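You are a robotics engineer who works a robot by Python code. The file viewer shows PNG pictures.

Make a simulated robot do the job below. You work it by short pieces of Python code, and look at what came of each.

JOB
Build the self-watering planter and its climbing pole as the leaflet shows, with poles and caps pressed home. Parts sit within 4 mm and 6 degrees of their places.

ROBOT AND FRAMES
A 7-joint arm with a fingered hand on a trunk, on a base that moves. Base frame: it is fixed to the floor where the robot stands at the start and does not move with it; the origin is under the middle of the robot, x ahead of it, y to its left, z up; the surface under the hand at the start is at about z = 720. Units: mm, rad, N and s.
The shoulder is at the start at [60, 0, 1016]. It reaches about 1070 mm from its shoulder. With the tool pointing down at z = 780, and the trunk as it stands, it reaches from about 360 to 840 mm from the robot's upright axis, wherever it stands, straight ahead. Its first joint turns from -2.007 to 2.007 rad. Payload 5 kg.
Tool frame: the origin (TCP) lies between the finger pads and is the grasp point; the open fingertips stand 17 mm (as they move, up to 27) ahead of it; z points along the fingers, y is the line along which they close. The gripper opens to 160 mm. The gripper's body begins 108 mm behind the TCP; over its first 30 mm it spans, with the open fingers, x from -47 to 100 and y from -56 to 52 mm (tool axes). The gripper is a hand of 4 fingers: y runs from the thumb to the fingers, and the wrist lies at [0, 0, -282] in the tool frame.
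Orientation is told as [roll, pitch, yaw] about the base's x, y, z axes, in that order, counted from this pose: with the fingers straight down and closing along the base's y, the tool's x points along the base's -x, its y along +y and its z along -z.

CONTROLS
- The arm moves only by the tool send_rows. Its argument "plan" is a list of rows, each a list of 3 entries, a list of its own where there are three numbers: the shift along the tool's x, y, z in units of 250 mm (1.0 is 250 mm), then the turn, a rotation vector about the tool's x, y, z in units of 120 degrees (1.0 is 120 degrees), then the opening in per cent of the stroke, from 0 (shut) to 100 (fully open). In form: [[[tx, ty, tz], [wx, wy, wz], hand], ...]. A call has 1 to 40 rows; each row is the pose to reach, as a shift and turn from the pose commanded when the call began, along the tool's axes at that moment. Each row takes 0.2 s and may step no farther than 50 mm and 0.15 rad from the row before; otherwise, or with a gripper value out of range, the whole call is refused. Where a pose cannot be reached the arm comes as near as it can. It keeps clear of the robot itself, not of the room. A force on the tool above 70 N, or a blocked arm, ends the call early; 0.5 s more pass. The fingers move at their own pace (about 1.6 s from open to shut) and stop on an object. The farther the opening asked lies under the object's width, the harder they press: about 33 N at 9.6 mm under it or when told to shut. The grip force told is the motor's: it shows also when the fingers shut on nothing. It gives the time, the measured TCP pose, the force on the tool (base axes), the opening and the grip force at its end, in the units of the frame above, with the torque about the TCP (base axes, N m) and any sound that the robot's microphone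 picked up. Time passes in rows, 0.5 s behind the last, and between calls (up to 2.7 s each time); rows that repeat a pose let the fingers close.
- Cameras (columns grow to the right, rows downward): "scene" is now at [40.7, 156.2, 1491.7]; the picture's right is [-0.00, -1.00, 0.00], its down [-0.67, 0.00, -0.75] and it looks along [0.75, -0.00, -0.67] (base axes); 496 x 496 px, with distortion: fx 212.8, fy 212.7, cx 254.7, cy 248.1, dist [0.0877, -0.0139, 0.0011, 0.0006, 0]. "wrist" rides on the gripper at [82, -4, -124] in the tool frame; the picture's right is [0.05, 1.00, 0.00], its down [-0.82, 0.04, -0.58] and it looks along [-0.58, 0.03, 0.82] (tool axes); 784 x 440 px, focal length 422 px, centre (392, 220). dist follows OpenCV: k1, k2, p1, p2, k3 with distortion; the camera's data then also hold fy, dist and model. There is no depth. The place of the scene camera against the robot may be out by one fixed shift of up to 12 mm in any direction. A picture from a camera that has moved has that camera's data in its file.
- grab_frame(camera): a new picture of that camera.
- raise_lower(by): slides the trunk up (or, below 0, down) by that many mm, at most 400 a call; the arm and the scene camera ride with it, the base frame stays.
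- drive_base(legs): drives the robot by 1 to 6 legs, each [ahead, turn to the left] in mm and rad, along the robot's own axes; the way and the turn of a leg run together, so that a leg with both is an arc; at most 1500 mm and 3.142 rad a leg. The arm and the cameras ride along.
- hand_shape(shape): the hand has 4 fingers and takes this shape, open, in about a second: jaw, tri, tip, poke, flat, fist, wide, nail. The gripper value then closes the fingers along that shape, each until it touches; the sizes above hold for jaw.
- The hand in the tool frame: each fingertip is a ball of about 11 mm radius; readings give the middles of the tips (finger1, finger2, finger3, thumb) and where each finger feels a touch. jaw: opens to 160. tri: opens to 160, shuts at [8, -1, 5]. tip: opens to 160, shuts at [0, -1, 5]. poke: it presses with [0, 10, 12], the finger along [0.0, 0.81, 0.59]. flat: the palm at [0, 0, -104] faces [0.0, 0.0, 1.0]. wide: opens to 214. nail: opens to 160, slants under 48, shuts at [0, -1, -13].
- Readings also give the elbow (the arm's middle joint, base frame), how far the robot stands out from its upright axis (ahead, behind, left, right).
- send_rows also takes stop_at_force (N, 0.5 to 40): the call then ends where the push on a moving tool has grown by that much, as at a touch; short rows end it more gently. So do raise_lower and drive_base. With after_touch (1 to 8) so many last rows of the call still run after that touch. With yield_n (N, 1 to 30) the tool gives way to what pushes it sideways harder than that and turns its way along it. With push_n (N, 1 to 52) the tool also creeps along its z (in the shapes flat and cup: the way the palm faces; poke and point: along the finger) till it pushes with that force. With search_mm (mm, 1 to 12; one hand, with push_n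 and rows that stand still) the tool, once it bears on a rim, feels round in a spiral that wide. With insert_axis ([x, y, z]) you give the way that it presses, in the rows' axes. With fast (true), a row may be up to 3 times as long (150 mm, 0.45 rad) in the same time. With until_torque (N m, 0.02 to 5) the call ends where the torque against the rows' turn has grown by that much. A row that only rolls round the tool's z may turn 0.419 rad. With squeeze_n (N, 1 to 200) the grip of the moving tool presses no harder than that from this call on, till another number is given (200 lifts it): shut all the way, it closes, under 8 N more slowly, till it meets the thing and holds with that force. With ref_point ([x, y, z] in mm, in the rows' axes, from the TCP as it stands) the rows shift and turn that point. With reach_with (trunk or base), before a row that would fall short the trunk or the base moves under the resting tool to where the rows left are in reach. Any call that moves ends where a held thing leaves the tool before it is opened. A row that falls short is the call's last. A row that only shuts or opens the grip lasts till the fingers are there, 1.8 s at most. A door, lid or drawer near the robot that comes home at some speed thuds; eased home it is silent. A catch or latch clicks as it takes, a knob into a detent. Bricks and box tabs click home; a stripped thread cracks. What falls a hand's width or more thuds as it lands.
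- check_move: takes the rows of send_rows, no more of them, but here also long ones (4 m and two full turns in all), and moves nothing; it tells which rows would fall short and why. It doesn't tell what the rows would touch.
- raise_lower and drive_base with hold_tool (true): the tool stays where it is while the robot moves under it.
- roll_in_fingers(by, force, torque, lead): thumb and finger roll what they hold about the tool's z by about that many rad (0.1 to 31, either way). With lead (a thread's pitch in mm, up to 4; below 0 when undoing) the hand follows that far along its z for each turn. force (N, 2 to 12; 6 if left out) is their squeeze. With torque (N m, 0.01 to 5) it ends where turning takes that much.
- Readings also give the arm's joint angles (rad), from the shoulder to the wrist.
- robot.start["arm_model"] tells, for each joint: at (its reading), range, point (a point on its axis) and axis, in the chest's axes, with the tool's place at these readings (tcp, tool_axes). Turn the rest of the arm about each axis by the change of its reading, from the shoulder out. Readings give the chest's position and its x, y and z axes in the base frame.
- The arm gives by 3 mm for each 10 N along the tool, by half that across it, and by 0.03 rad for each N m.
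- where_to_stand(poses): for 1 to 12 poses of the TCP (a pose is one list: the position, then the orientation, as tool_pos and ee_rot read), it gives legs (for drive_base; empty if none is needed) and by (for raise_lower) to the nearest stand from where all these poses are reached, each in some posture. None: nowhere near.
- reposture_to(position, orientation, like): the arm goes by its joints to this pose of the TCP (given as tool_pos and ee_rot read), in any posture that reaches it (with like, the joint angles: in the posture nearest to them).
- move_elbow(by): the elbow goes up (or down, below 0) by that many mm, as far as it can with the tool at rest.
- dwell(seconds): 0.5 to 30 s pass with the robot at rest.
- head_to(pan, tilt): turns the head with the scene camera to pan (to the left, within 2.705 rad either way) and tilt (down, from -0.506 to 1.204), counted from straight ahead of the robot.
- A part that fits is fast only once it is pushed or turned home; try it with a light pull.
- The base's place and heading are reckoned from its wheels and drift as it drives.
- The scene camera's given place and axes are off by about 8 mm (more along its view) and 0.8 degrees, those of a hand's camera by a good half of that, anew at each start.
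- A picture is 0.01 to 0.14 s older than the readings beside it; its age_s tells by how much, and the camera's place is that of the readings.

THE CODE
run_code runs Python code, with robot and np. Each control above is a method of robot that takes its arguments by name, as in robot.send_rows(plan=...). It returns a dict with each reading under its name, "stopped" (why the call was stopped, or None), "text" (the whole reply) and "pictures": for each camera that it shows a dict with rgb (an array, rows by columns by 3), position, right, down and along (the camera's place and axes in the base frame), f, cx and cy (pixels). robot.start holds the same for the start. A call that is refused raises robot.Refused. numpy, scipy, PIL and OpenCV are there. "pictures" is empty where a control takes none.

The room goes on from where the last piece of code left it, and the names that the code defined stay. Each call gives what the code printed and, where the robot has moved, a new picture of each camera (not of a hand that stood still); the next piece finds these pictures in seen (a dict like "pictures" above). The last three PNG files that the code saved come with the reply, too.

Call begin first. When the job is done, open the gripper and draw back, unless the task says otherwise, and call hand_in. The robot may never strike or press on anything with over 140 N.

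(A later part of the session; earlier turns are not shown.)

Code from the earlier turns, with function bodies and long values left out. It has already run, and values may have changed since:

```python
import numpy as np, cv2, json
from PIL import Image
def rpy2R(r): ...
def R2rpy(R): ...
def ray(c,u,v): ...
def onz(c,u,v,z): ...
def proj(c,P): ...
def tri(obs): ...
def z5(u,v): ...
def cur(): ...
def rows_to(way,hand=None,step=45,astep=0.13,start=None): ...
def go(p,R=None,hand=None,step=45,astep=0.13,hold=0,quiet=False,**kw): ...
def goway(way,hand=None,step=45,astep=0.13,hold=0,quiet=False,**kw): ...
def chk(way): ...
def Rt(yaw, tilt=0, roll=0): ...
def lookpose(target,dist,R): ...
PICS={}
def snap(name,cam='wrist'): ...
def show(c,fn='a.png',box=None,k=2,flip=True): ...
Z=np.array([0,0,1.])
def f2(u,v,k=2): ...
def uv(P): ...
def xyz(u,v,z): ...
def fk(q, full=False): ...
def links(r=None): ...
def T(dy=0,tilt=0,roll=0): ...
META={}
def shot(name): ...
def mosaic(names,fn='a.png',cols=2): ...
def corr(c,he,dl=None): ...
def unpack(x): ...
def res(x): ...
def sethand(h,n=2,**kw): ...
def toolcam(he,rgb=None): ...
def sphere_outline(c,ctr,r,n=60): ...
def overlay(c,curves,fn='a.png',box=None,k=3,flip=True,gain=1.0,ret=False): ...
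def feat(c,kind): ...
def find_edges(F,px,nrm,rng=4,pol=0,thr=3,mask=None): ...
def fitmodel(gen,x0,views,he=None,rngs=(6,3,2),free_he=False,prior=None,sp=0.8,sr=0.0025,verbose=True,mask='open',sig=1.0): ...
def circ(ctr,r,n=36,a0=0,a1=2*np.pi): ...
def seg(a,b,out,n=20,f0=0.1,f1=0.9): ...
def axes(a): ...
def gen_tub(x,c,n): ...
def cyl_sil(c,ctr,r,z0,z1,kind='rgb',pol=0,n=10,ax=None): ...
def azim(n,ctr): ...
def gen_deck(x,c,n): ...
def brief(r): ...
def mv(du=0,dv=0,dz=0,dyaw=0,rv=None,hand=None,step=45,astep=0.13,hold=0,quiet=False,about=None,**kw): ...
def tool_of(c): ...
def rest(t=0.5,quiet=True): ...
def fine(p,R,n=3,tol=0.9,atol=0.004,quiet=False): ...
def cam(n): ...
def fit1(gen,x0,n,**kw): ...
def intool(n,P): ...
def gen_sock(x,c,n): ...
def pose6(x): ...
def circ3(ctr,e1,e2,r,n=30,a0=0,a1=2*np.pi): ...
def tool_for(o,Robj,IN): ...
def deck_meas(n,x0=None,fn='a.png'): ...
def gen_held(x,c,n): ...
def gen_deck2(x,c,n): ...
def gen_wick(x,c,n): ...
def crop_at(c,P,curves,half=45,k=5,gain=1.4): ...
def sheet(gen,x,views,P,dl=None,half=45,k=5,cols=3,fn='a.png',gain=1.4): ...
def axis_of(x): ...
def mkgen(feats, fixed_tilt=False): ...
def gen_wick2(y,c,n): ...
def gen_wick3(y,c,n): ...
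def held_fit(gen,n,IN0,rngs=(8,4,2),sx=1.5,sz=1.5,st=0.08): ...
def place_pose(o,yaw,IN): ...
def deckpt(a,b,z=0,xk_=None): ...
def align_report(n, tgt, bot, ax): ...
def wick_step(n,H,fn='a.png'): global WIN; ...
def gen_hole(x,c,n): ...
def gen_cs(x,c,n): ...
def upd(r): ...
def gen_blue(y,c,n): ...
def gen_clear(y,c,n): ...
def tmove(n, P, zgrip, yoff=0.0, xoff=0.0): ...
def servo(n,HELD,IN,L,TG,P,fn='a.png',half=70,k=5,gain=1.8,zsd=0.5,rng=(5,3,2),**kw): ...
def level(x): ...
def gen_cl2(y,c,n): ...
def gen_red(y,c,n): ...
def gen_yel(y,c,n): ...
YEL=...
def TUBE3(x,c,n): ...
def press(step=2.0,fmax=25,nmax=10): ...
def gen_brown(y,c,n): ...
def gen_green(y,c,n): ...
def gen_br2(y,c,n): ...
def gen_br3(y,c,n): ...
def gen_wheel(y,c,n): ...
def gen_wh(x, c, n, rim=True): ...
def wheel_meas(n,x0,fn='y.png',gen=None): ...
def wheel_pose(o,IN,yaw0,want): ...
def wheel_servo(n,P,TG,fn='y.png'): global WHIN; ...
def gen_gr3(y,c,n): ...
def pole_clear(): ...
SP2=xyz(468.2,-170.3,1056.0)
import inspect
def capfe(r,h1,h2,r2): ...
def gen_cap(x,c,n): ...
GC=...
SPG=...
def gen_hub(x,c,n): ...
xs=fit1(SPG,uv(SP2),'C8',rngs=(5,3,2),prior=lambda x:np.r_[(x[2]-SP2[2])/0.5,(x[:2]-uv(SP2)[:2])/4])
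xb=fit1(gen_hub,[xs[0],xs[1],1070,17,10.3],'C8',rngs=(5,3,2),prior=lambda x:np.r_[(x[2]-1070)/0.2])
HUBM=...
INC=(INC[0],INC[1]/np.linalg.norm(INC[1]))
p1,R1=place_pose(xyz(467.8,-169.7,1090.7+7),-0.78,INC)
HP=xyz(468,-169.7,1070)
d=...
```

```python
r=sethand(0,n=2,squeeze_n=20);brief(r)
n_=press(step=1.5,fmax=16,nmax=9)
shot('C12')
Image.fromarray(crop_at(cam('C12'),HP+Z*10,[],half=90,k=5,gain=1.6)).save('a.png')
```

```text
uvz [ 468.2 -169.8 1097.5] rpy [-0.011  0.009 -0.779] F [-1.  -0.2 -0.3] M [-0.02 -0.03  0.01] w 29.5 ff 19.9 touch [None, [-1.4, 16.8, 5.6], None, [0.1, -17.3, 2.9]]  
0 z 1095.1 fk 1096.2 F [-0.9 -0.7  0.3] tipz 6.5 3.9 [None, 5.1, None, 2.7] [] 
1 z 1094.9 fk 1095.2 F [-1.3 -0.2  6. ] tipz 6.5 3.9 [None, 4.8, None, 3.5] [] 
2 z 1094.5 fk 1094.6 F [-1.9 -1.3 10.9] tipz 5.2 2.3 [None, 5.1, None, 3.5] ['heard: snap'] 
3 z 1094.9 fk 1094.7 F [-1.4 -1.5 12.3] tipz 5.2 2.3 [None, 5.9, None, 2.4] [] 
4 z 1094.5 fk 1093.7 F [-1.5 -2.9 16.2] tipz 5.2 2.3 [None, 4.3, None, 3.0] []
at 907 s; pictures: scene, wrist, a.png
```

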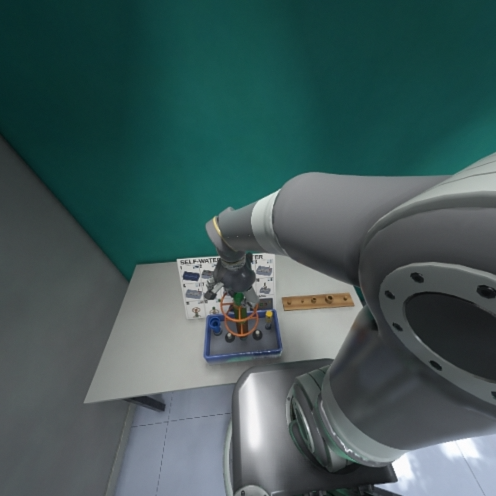

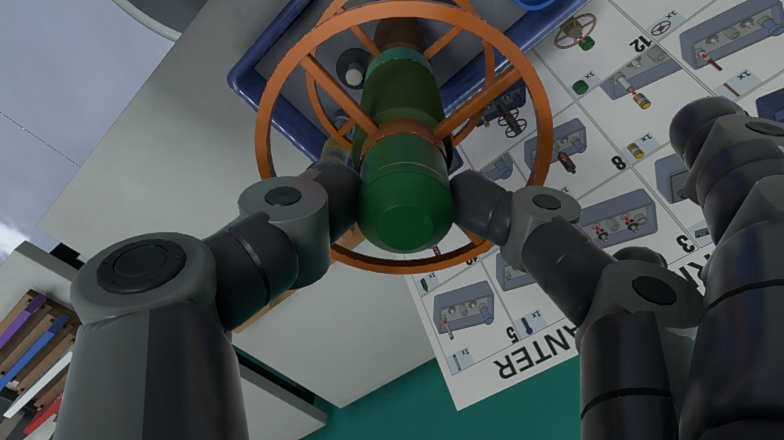

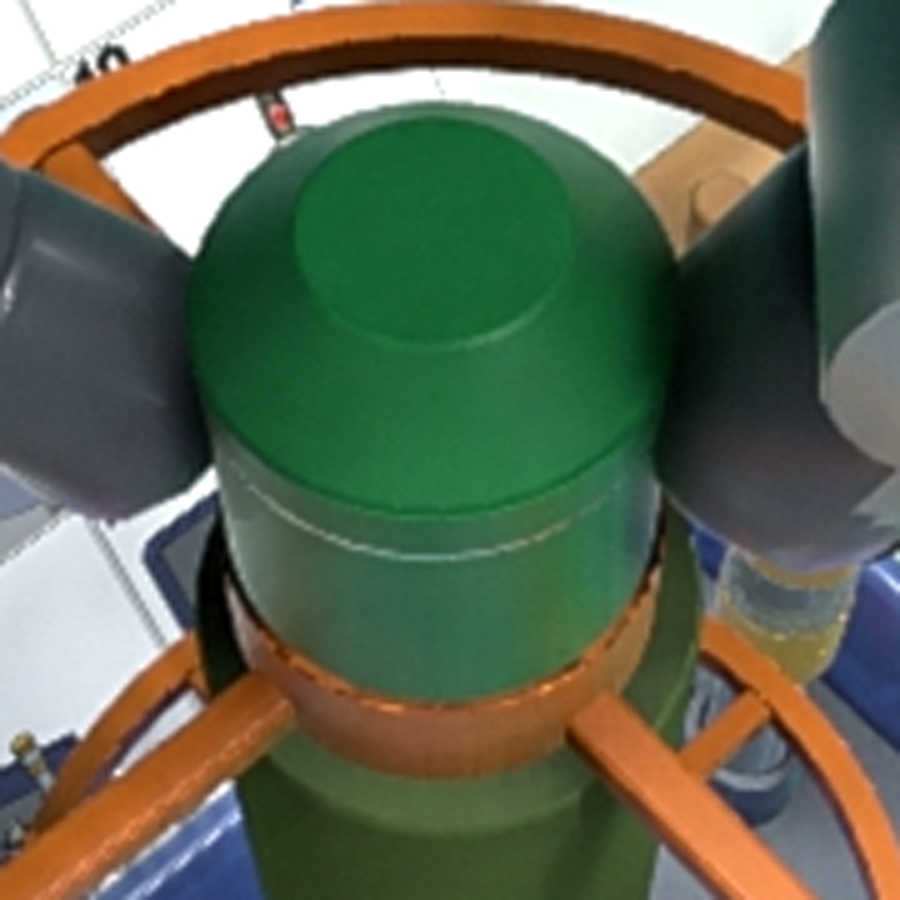

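```python
mv(dz=4.5,step=1.5,hold=1)
r=sethand(34,n=3);brief(r)
mv(dz=85,step=6,stop_at_force=5);rest();shot('C13')
xh=fit1(GC,[468.5,-169.7,1070],'C13',rngs=(5,3,2))
Image.fromarray(crop_at(cam('C13'),HP+Z*10,[g[0] for g in GC(xh,cam('C13'),'C13')],half=90,k=5,gain=1.6)).save('a.png')
for n in PICS:
    if n.startswith('leaf') or n in('u7','u8','y9','y10','q10'): print(n,uv(META[n]['p']).round() if n in META else None, META[n]['q'] if n in META else None)
print(inspect.getclosurevars(YEL).nonlocals)
```

```text
uvz [ 467.9 -169.6 1095.1] rpy [-0.009  0.008 -0.777] F [-1.3 -0.4  5.5] M [-0.02 -0.03  0.02] w 30.3 ff 20.2 touch [None, [-1.2, 16.6, 4.7], None, [-0.2, -18.0, 2.7]]  
uvz [ 467.9 -169.4 1094.8] rpy [-0.011  0.007 -0.779] F [1.2 0.  0.4] M [ 0.01 -0.02 -0.01] w 55.5 ff 0.1   
uvz [ 468.8 -169.1 1179.2] rpy [-0.011  0.007 -0.779] F [-0.4  0.1 -0.6] M [-0.01  0.01 -0.01] w 55.5 ff 0.0   
x [ 468.657 -169.874 1072.479] 
sd [0.335 0.286 1.371] n 52 med 0.21
leaf0 None None
leaf1 None None
leaf2 None None
leaf3 None None
leaf4 None None
y9 [ 499. -276.  888.] [0.581, -0.119, 0.719, 2.41, -0.157, 0.923, -1.717]
y10 [ 499. -276.  936.] [0.555, -0.218, 0.651, 2.342, -0.157, 1.115, -1.848]
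q10 [ 467. -164. 1021.] [0.475, -0.199, 0.908, 2.307, -0.127, 1.14, -0.271]
u7 [ 470. -169. 1054.] [-0.204, 0.033, 0.29, 2.393, -0.234, 0.848, -0.476]
u8 [ 469. -168. 1123.] [-0.201, -0.103, 0.278, 2.309, -0.262, 1.103, -0.6]
{'feats': [('c', 0, 12.05, 1.841592653589793, 4.441592653589793, 'orange', -1, 16), ('s', -52, -38, 12.36, 'orange', -1, 6), ('c', -54.7, 12.36, -1.2, 1.2, 'orange', -1, 14)]}
at 915 s; pictures: scene, wrist, a.png
```

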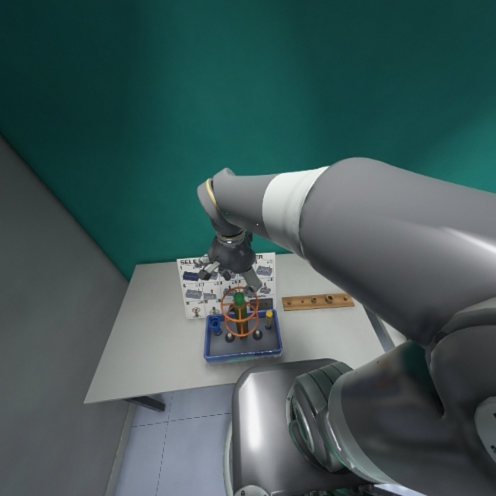

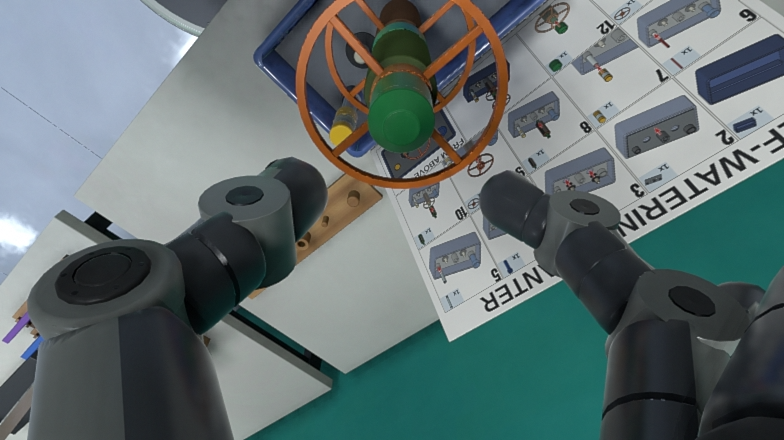

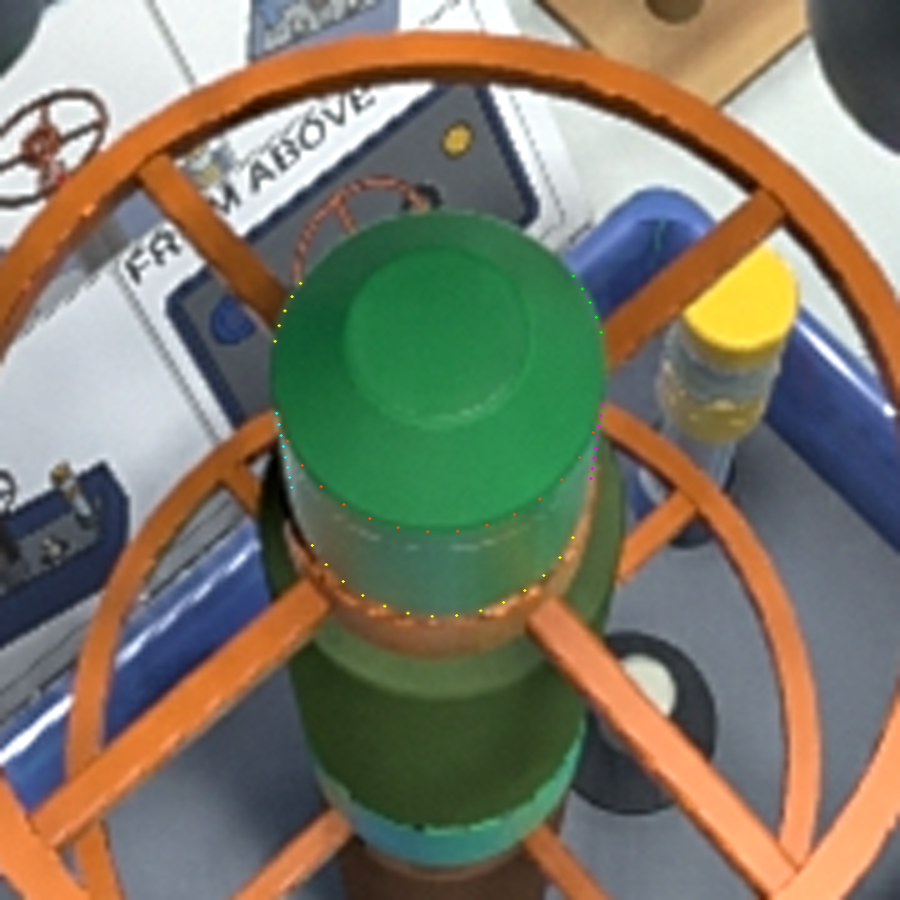

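```python
mv(dz=30,step=10);sethand(100,n=3)
way=[(xyz(450,70,1210),T(-1.3)),(xyz(430,70,1150),T(-1.35,0.45)),(xyz(430,70,1080),T(-1.35,0.55))]
r=chk(way)
```

```text
uvz [ 467.9 -169.1 1209.6] rpy [-0.009  0.007 -0.779] F [-0.5  0.4  0. ] M [-0.01 -0.01 -0.02] w 55.5 ff 0.1   
every row is in reach
fingertips at the last pose, as now bent (base frame): [[401.0, 391.0, 1077.0], [401.0, 341.0, 1074.0], [436.0, 354.0, 1108.0], [268.0, 217.0, 1076.0]]
at 917 s; pictures: scene, wrist
```

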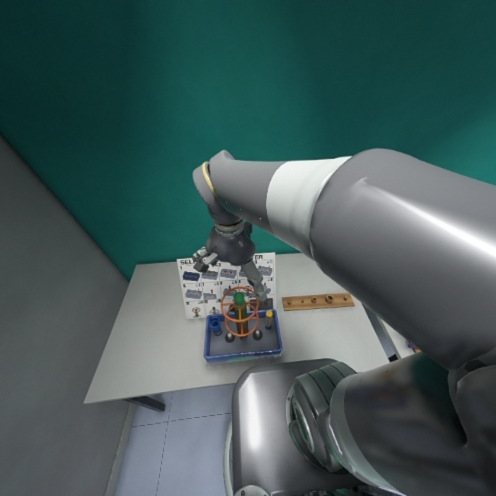

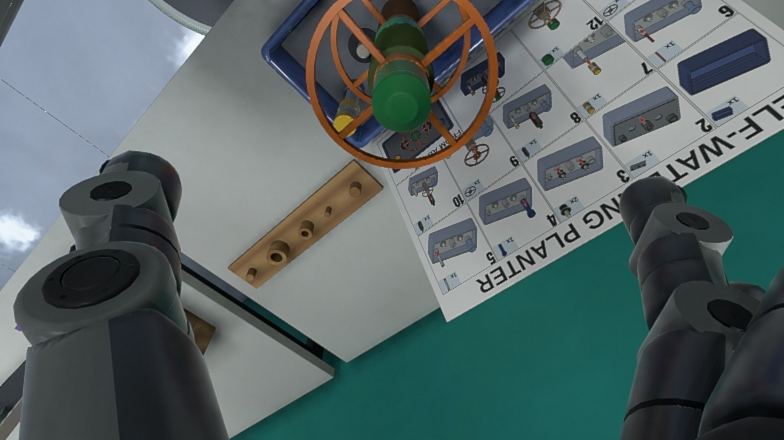

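```python
go(*way[0],step=20,astep=0.06,hold=1);pole_clear()
go(*way[1],step=15,astep=0.05,hold=1);pole_clear();rest();shot('F1')
go(*way[2],step=10,astep=0.04,hold=1);pole_clear();rest();shot('F2')
show(PICS['F1'],'a.png',k=2);show(PICS['F2'],'y.png',k=2)
```

```text
uvz [ 450.5   69.7 1210.7] rpy [-0.001  0.004 -1.301] F [-0.6 -0.2  0.3] M [-0.    0.01  0.01] w 159.1 ff 0.0   
elbow [ 264. -263. 1592.] axis-to-pole 351.0 axis-to-leaflet 569.0 q [-0.471, 0.204, 0.55, 1.758, -0.52, 1.433, 0.389]
uvz [ 429.7   69.8 1148.7] rpy [ 0.005 -0.451 -1.35 ] F [-0.   0.4  0.2] M [-0.01  0.01  0.  ] w 159.1 ff 0.1   
elbow [ 309. -168. 1545.] axis-to-pole 341.0 axis-to-leaflet 534.0 q [-0.787, 0.489, 0.475, 1.606, -1.014, 1.834, 0.595]
uvz [ 430.9   72.6 1079.4] rpy [-0.003 -0.557 -1.354] F [-0.2 -0.5 -0.1] M [-0.04 -0.01  0.  ] w 159.1 ff 0.1   
elbow [ 330. -124. 1509.] axis-to-pole 328.0 axis-to-leaflet 481.0 q [-0.855, 0.642, 0.429, 1.593, -1.07, 1.812, 0.688]
at 925 s; pictures: scene, wrist, a.png, y.png
```

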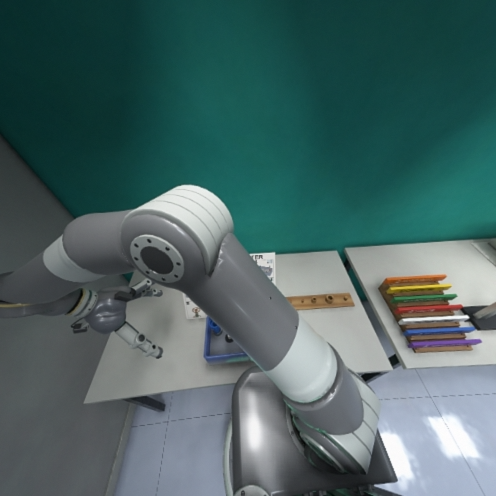

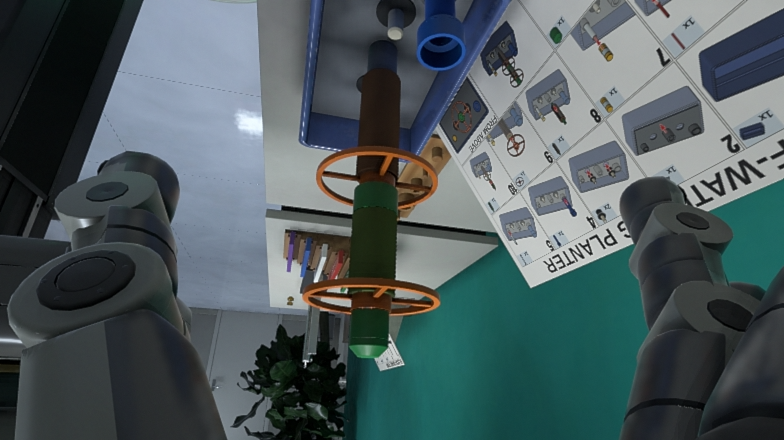

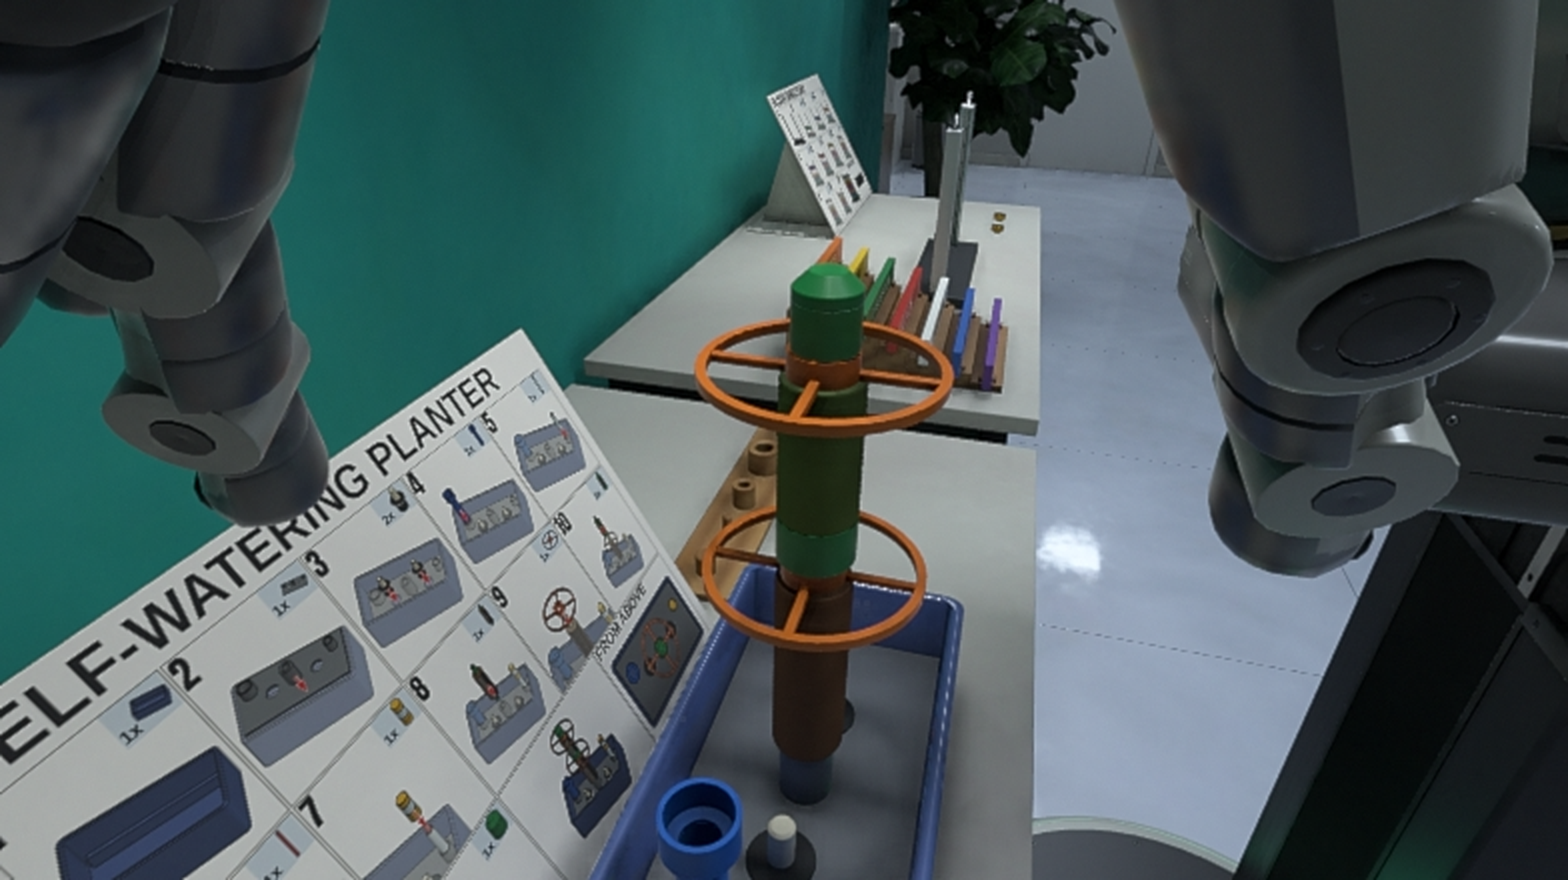

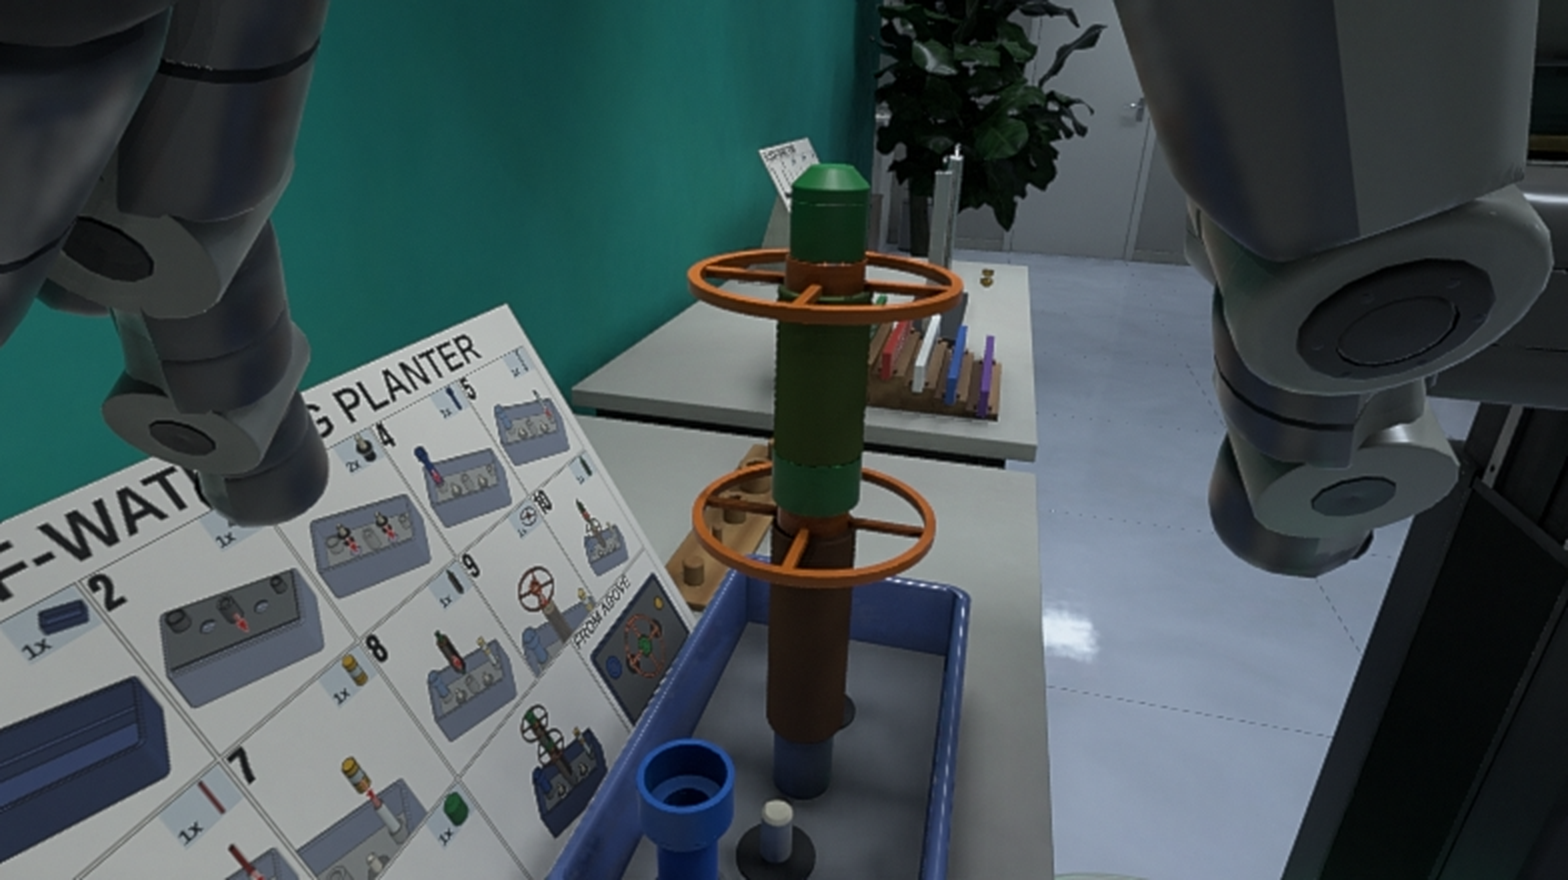

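```python
w=(xyz(330,20,1060),T(-0.95,0.25))
r=chk([w])
if 'every row is in reach' in r['text']:
    go(*w,step=10,astep=0.04,hold=1);pole_clear();rest();shot('F3');show(PICS['F3'],'a.png',k=2)
    xy=fit1(YEL,[498,-277,896],'F3',rngs=(5,3,2),prior=lambda x:(x[:2]-[498,-277])/1.5)
    Image.fromarray(crop_at(cam('F3'),xyz(498,-277,855),[g[0] for g in YEL(xy,cam('F3'),'F3')],half=60,k=6,gain=1.6)).save('y.png')
```

```text
every row is in reach
fingertips at the last pose, as now bent (base frame): [[293.0, 311.0, 1068.0], [311.0, 266.0, 1055.0], [347.0, 288.0, 1083.0], [238.0, 98.0, 1056.0]]
uvz [ 331.3   17.9 1059. ] rpy [ 0.004 -0.253 -0.951] F [ 0.4  1.  -0.4] M [ 0.01 -0.02  0.02] w 159.1 ff 0.0   
elbow [ 265. -232. 1584.] axis-to-pole 351.0 axis-to-leaflet 559.0 q [-0.644, 0.274, 0.7, 2.161, -0.754, 1.161, 0.707]
x [ 497.999 -276.993  891.823] 
sd [0.963 1.3   1.106] n 32 med 1.01
at 929 s; pictures: scene, wrist, a.png, y.png
```

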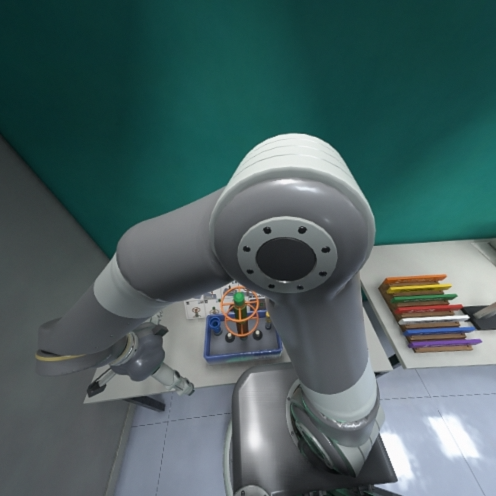

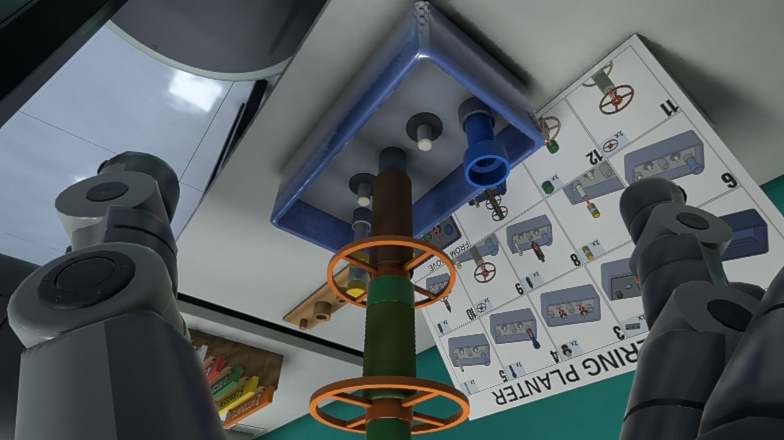

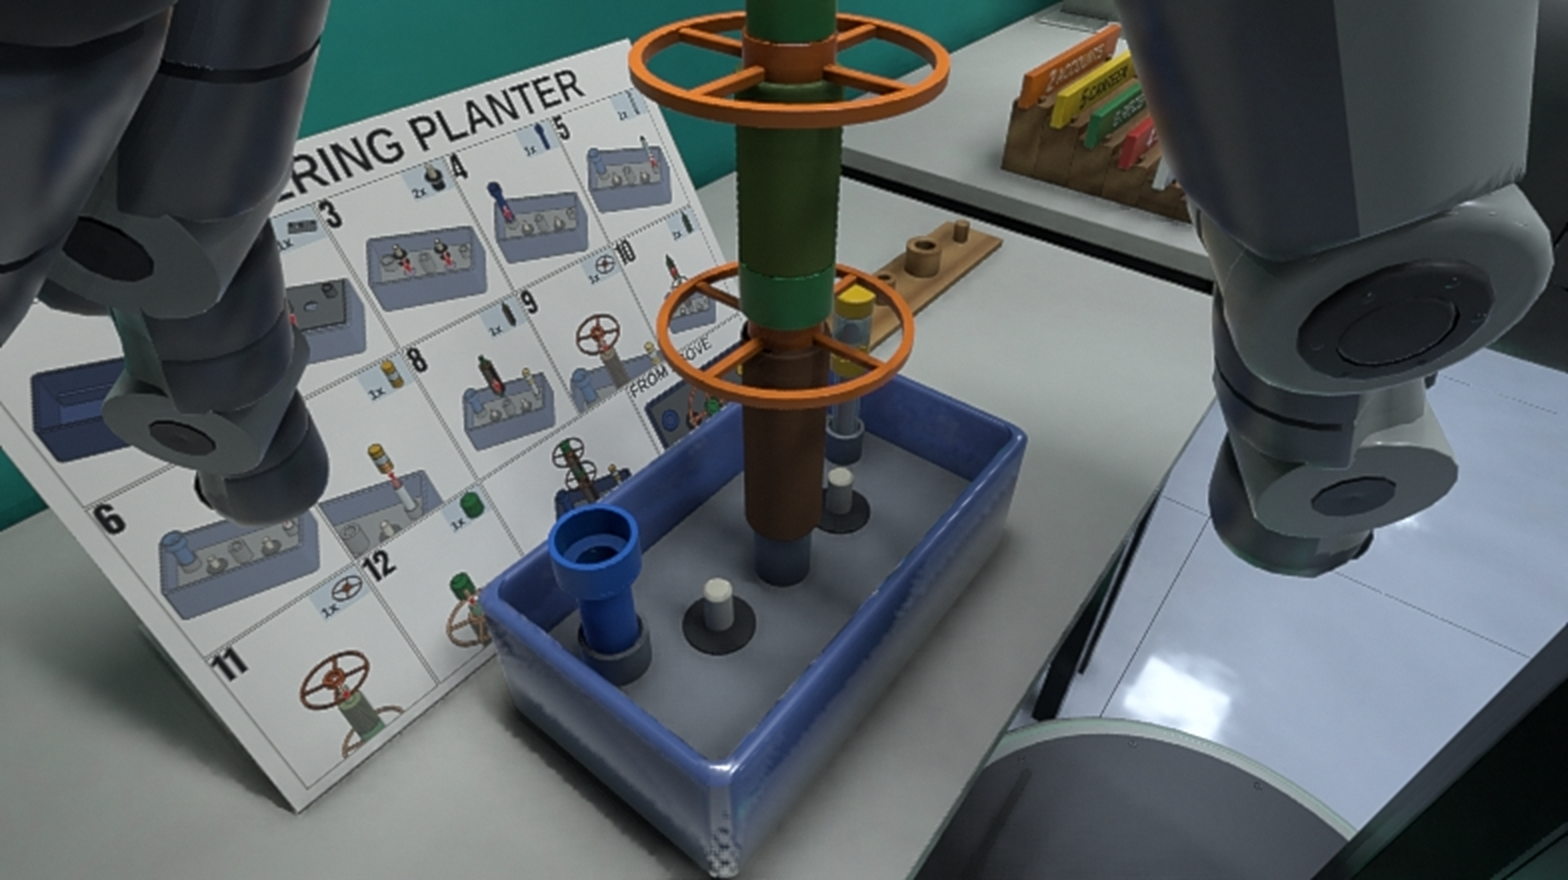

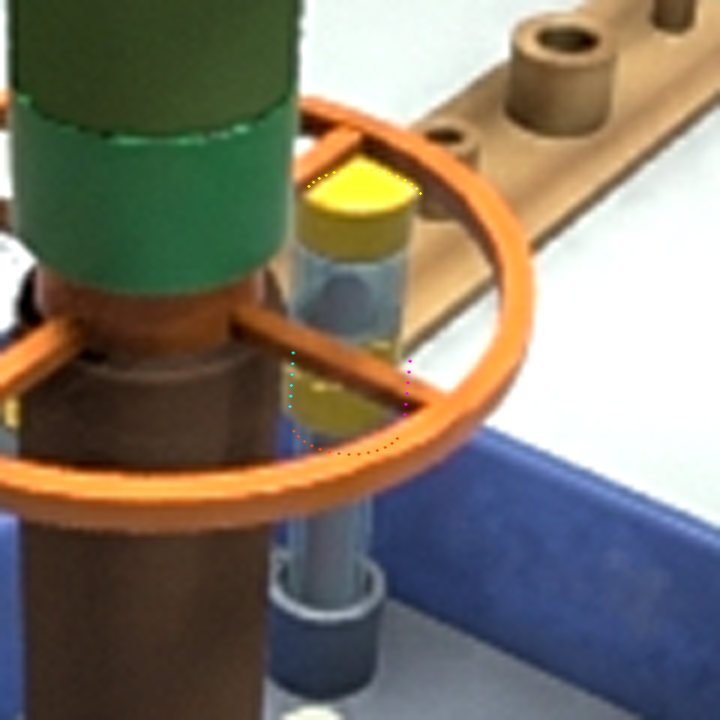

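```python
w=(xyz(290,-30,985),T(-0.85,0.3))
r=chk([w])
if 'every row is in reach' in r['text']:
    go(*w,step=8,astep=0.04,hold=1);pole_clear();rest();shot('F4');show(PICS['F4'],'a.png',k=2)
    xy=fit1(YEL,[498,-277,896],'F4',rngs=(5,3,2),prior=lambda x:(x[:2]-[498,-277])/1.5)
    Image.fromarray(crop_at(cam('F4'),xyz(498,-277,845),[g[0] for g in YEL(xy,cam('F4'),'F4')],half=75,k=6,gain=1.7)).save('y.png')
```

```text
every row is in reach
fingertips at the last pose, as now bent (base frame): [[269.0, 250.0, 992.0], [292.0, 207.0, 981.0], [324.0, 233.0, 1010.0], [236.0, 33.0, 983.0]]
uvz [287.7 -30.8 986.9] rpy [-0.004 -0.296 -0.847] F [-0.5 -0.9 -0.2] M [ 0.02 -0.01  0.05] w 159.1 ff 0.2   
elbow [ 272. -203. 1573.] axis-to-pole 339.0 axis-to-leaflet 566.0 q [-0.763, 0.349, 0.681, 2.354, -0.86, 0.963, 0.967]
x [ 498.924 -276.091  897.419] 
sd [1.014 1.043 0.752] n 33 med 0.14
at 932 s; pictures: scene, wrist, a.png, y.png
```

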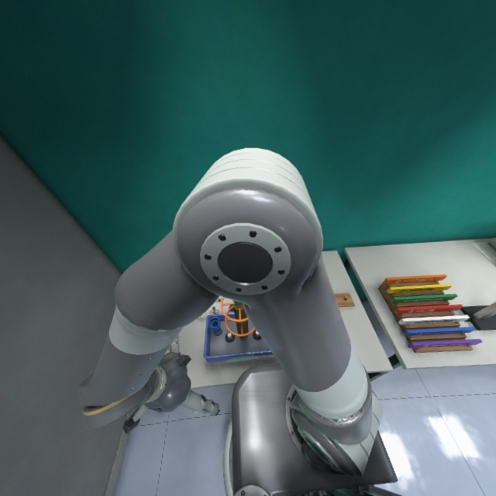

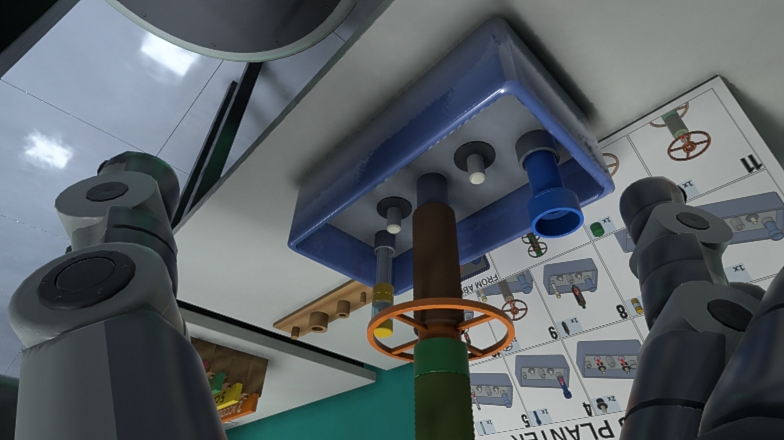

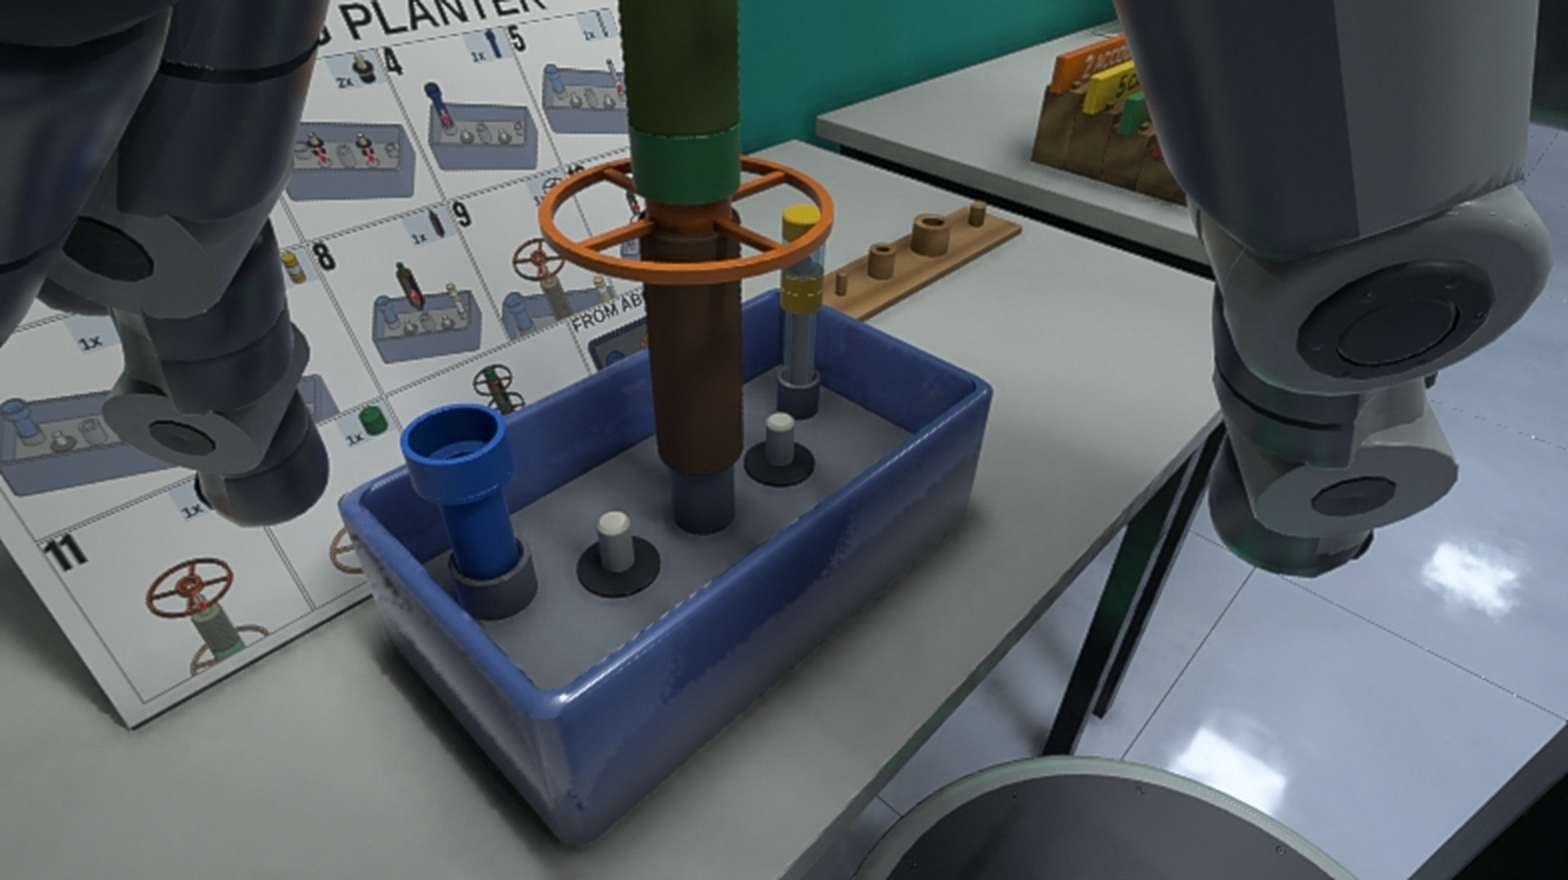

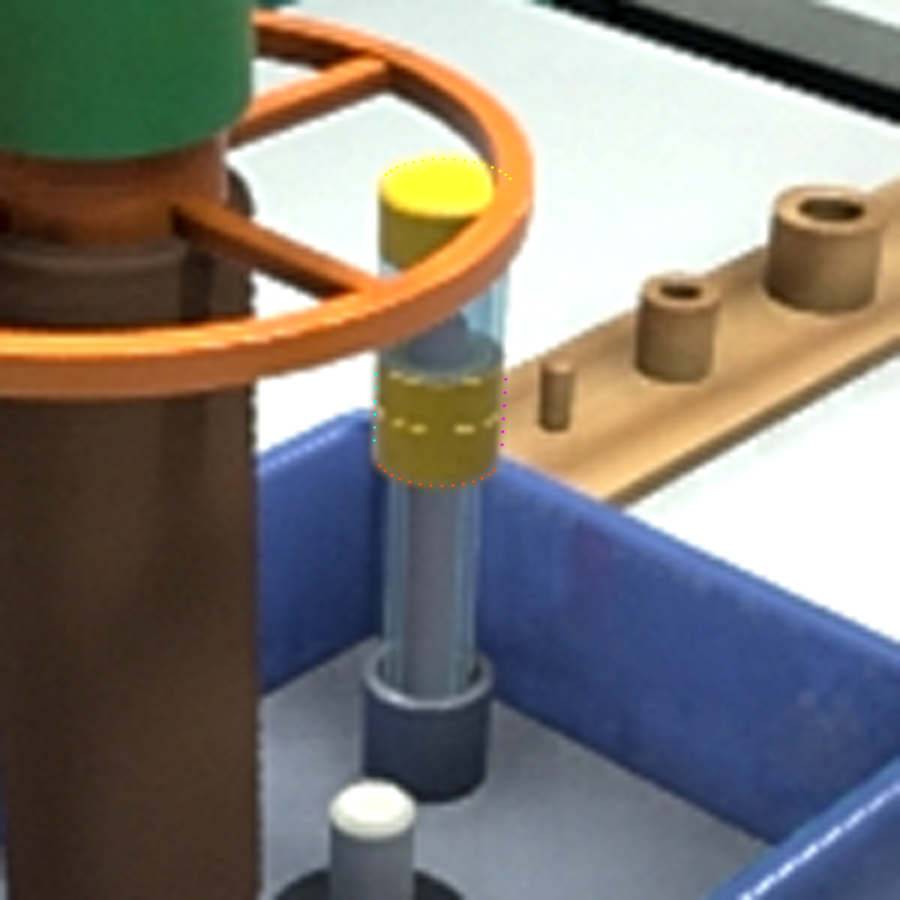

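```python
w=[(xyz(320,40,1080),T(-0.95,0.2)),(xyz(350,90,1200),T(-1.0,0.0))]
r=chk(w)
if 'every row is in reach' in r['text']:
    goway(w,step=12,astep=0.04,hold=1);pole_clear()
rest(2,quiet=False)
c=robot.grab_frame(camera='scene')['pictures']['scene']
Image.fromarray(c['rgb'][230:410,130:380]).resize((1000,720),Image.LANCZOS).save('a.png')
```

```text
every row is in reach
fingertips at the last pose, as now bent (base frame): [[282.0, 381.0, 1215.0], [294.0, 337.0, 1194.0], [336.0, 354.0, 1215.0], [212.0, 173.0, 1196.0]]
uvz [ 350.1   88.4 1201.4] rpy [ 0.005 -0.004 -0.999] F [0.2 0.1 0.2] M [ 0.01 -0.03 -0.03] w 159.1 ff 0.1   
elbow [ 232. -271. 1600.] axis-to-pole 352.0 axis-to-leaflet 604.0 q [-0.503, 0.133, 0.716, 1.873, -0.492, 1.384, 0.309]
uvz [ 349.9   88.7 1201. ] rpy [ 0.005 -0.004 -0.999] F [-0.4 -0.1  0.5] M [0.   0.   0.01] w 159.1 ff 0.0
at 939 s; pictures: scene, wrist, a.png
```

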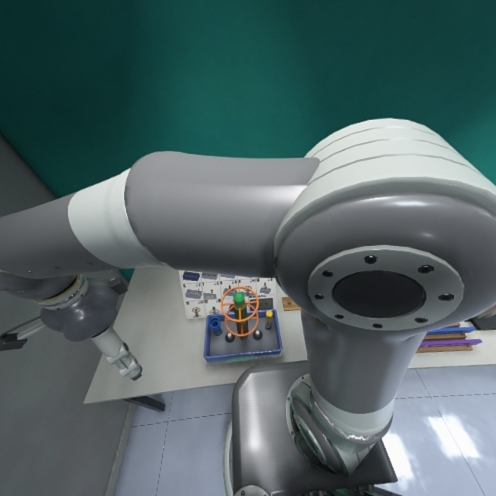

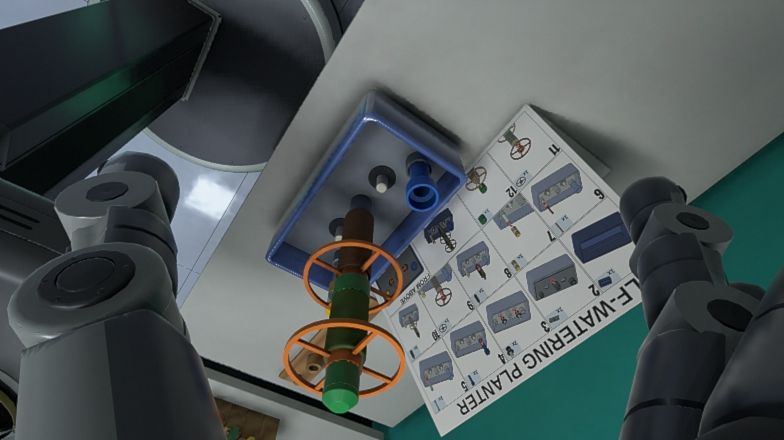

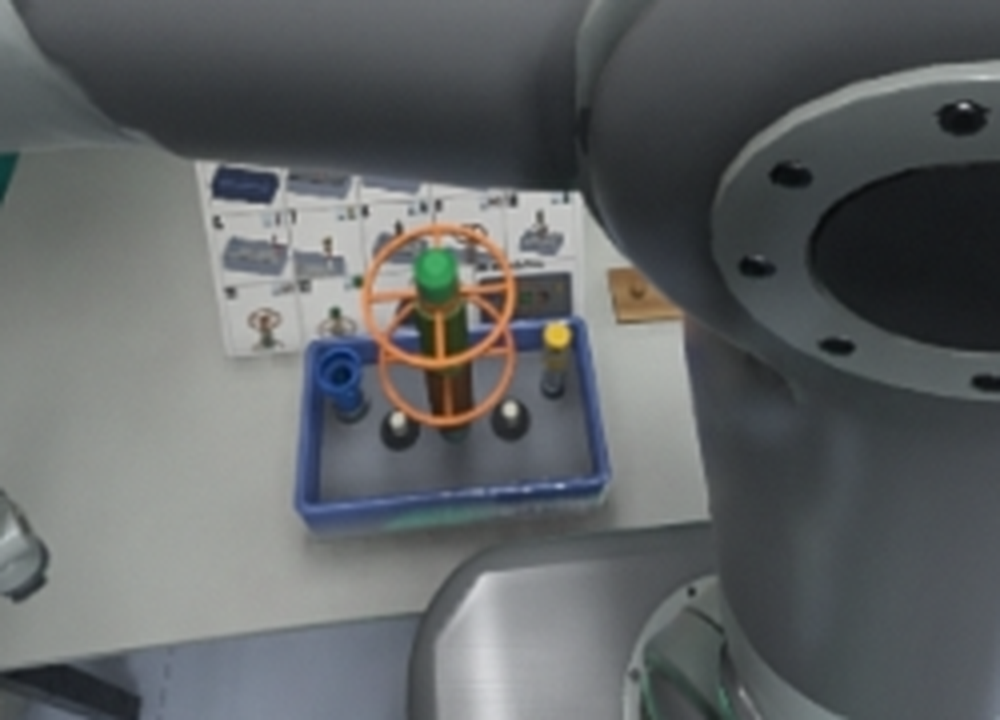

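Request:
hand_in()

```text
Handed in.
```

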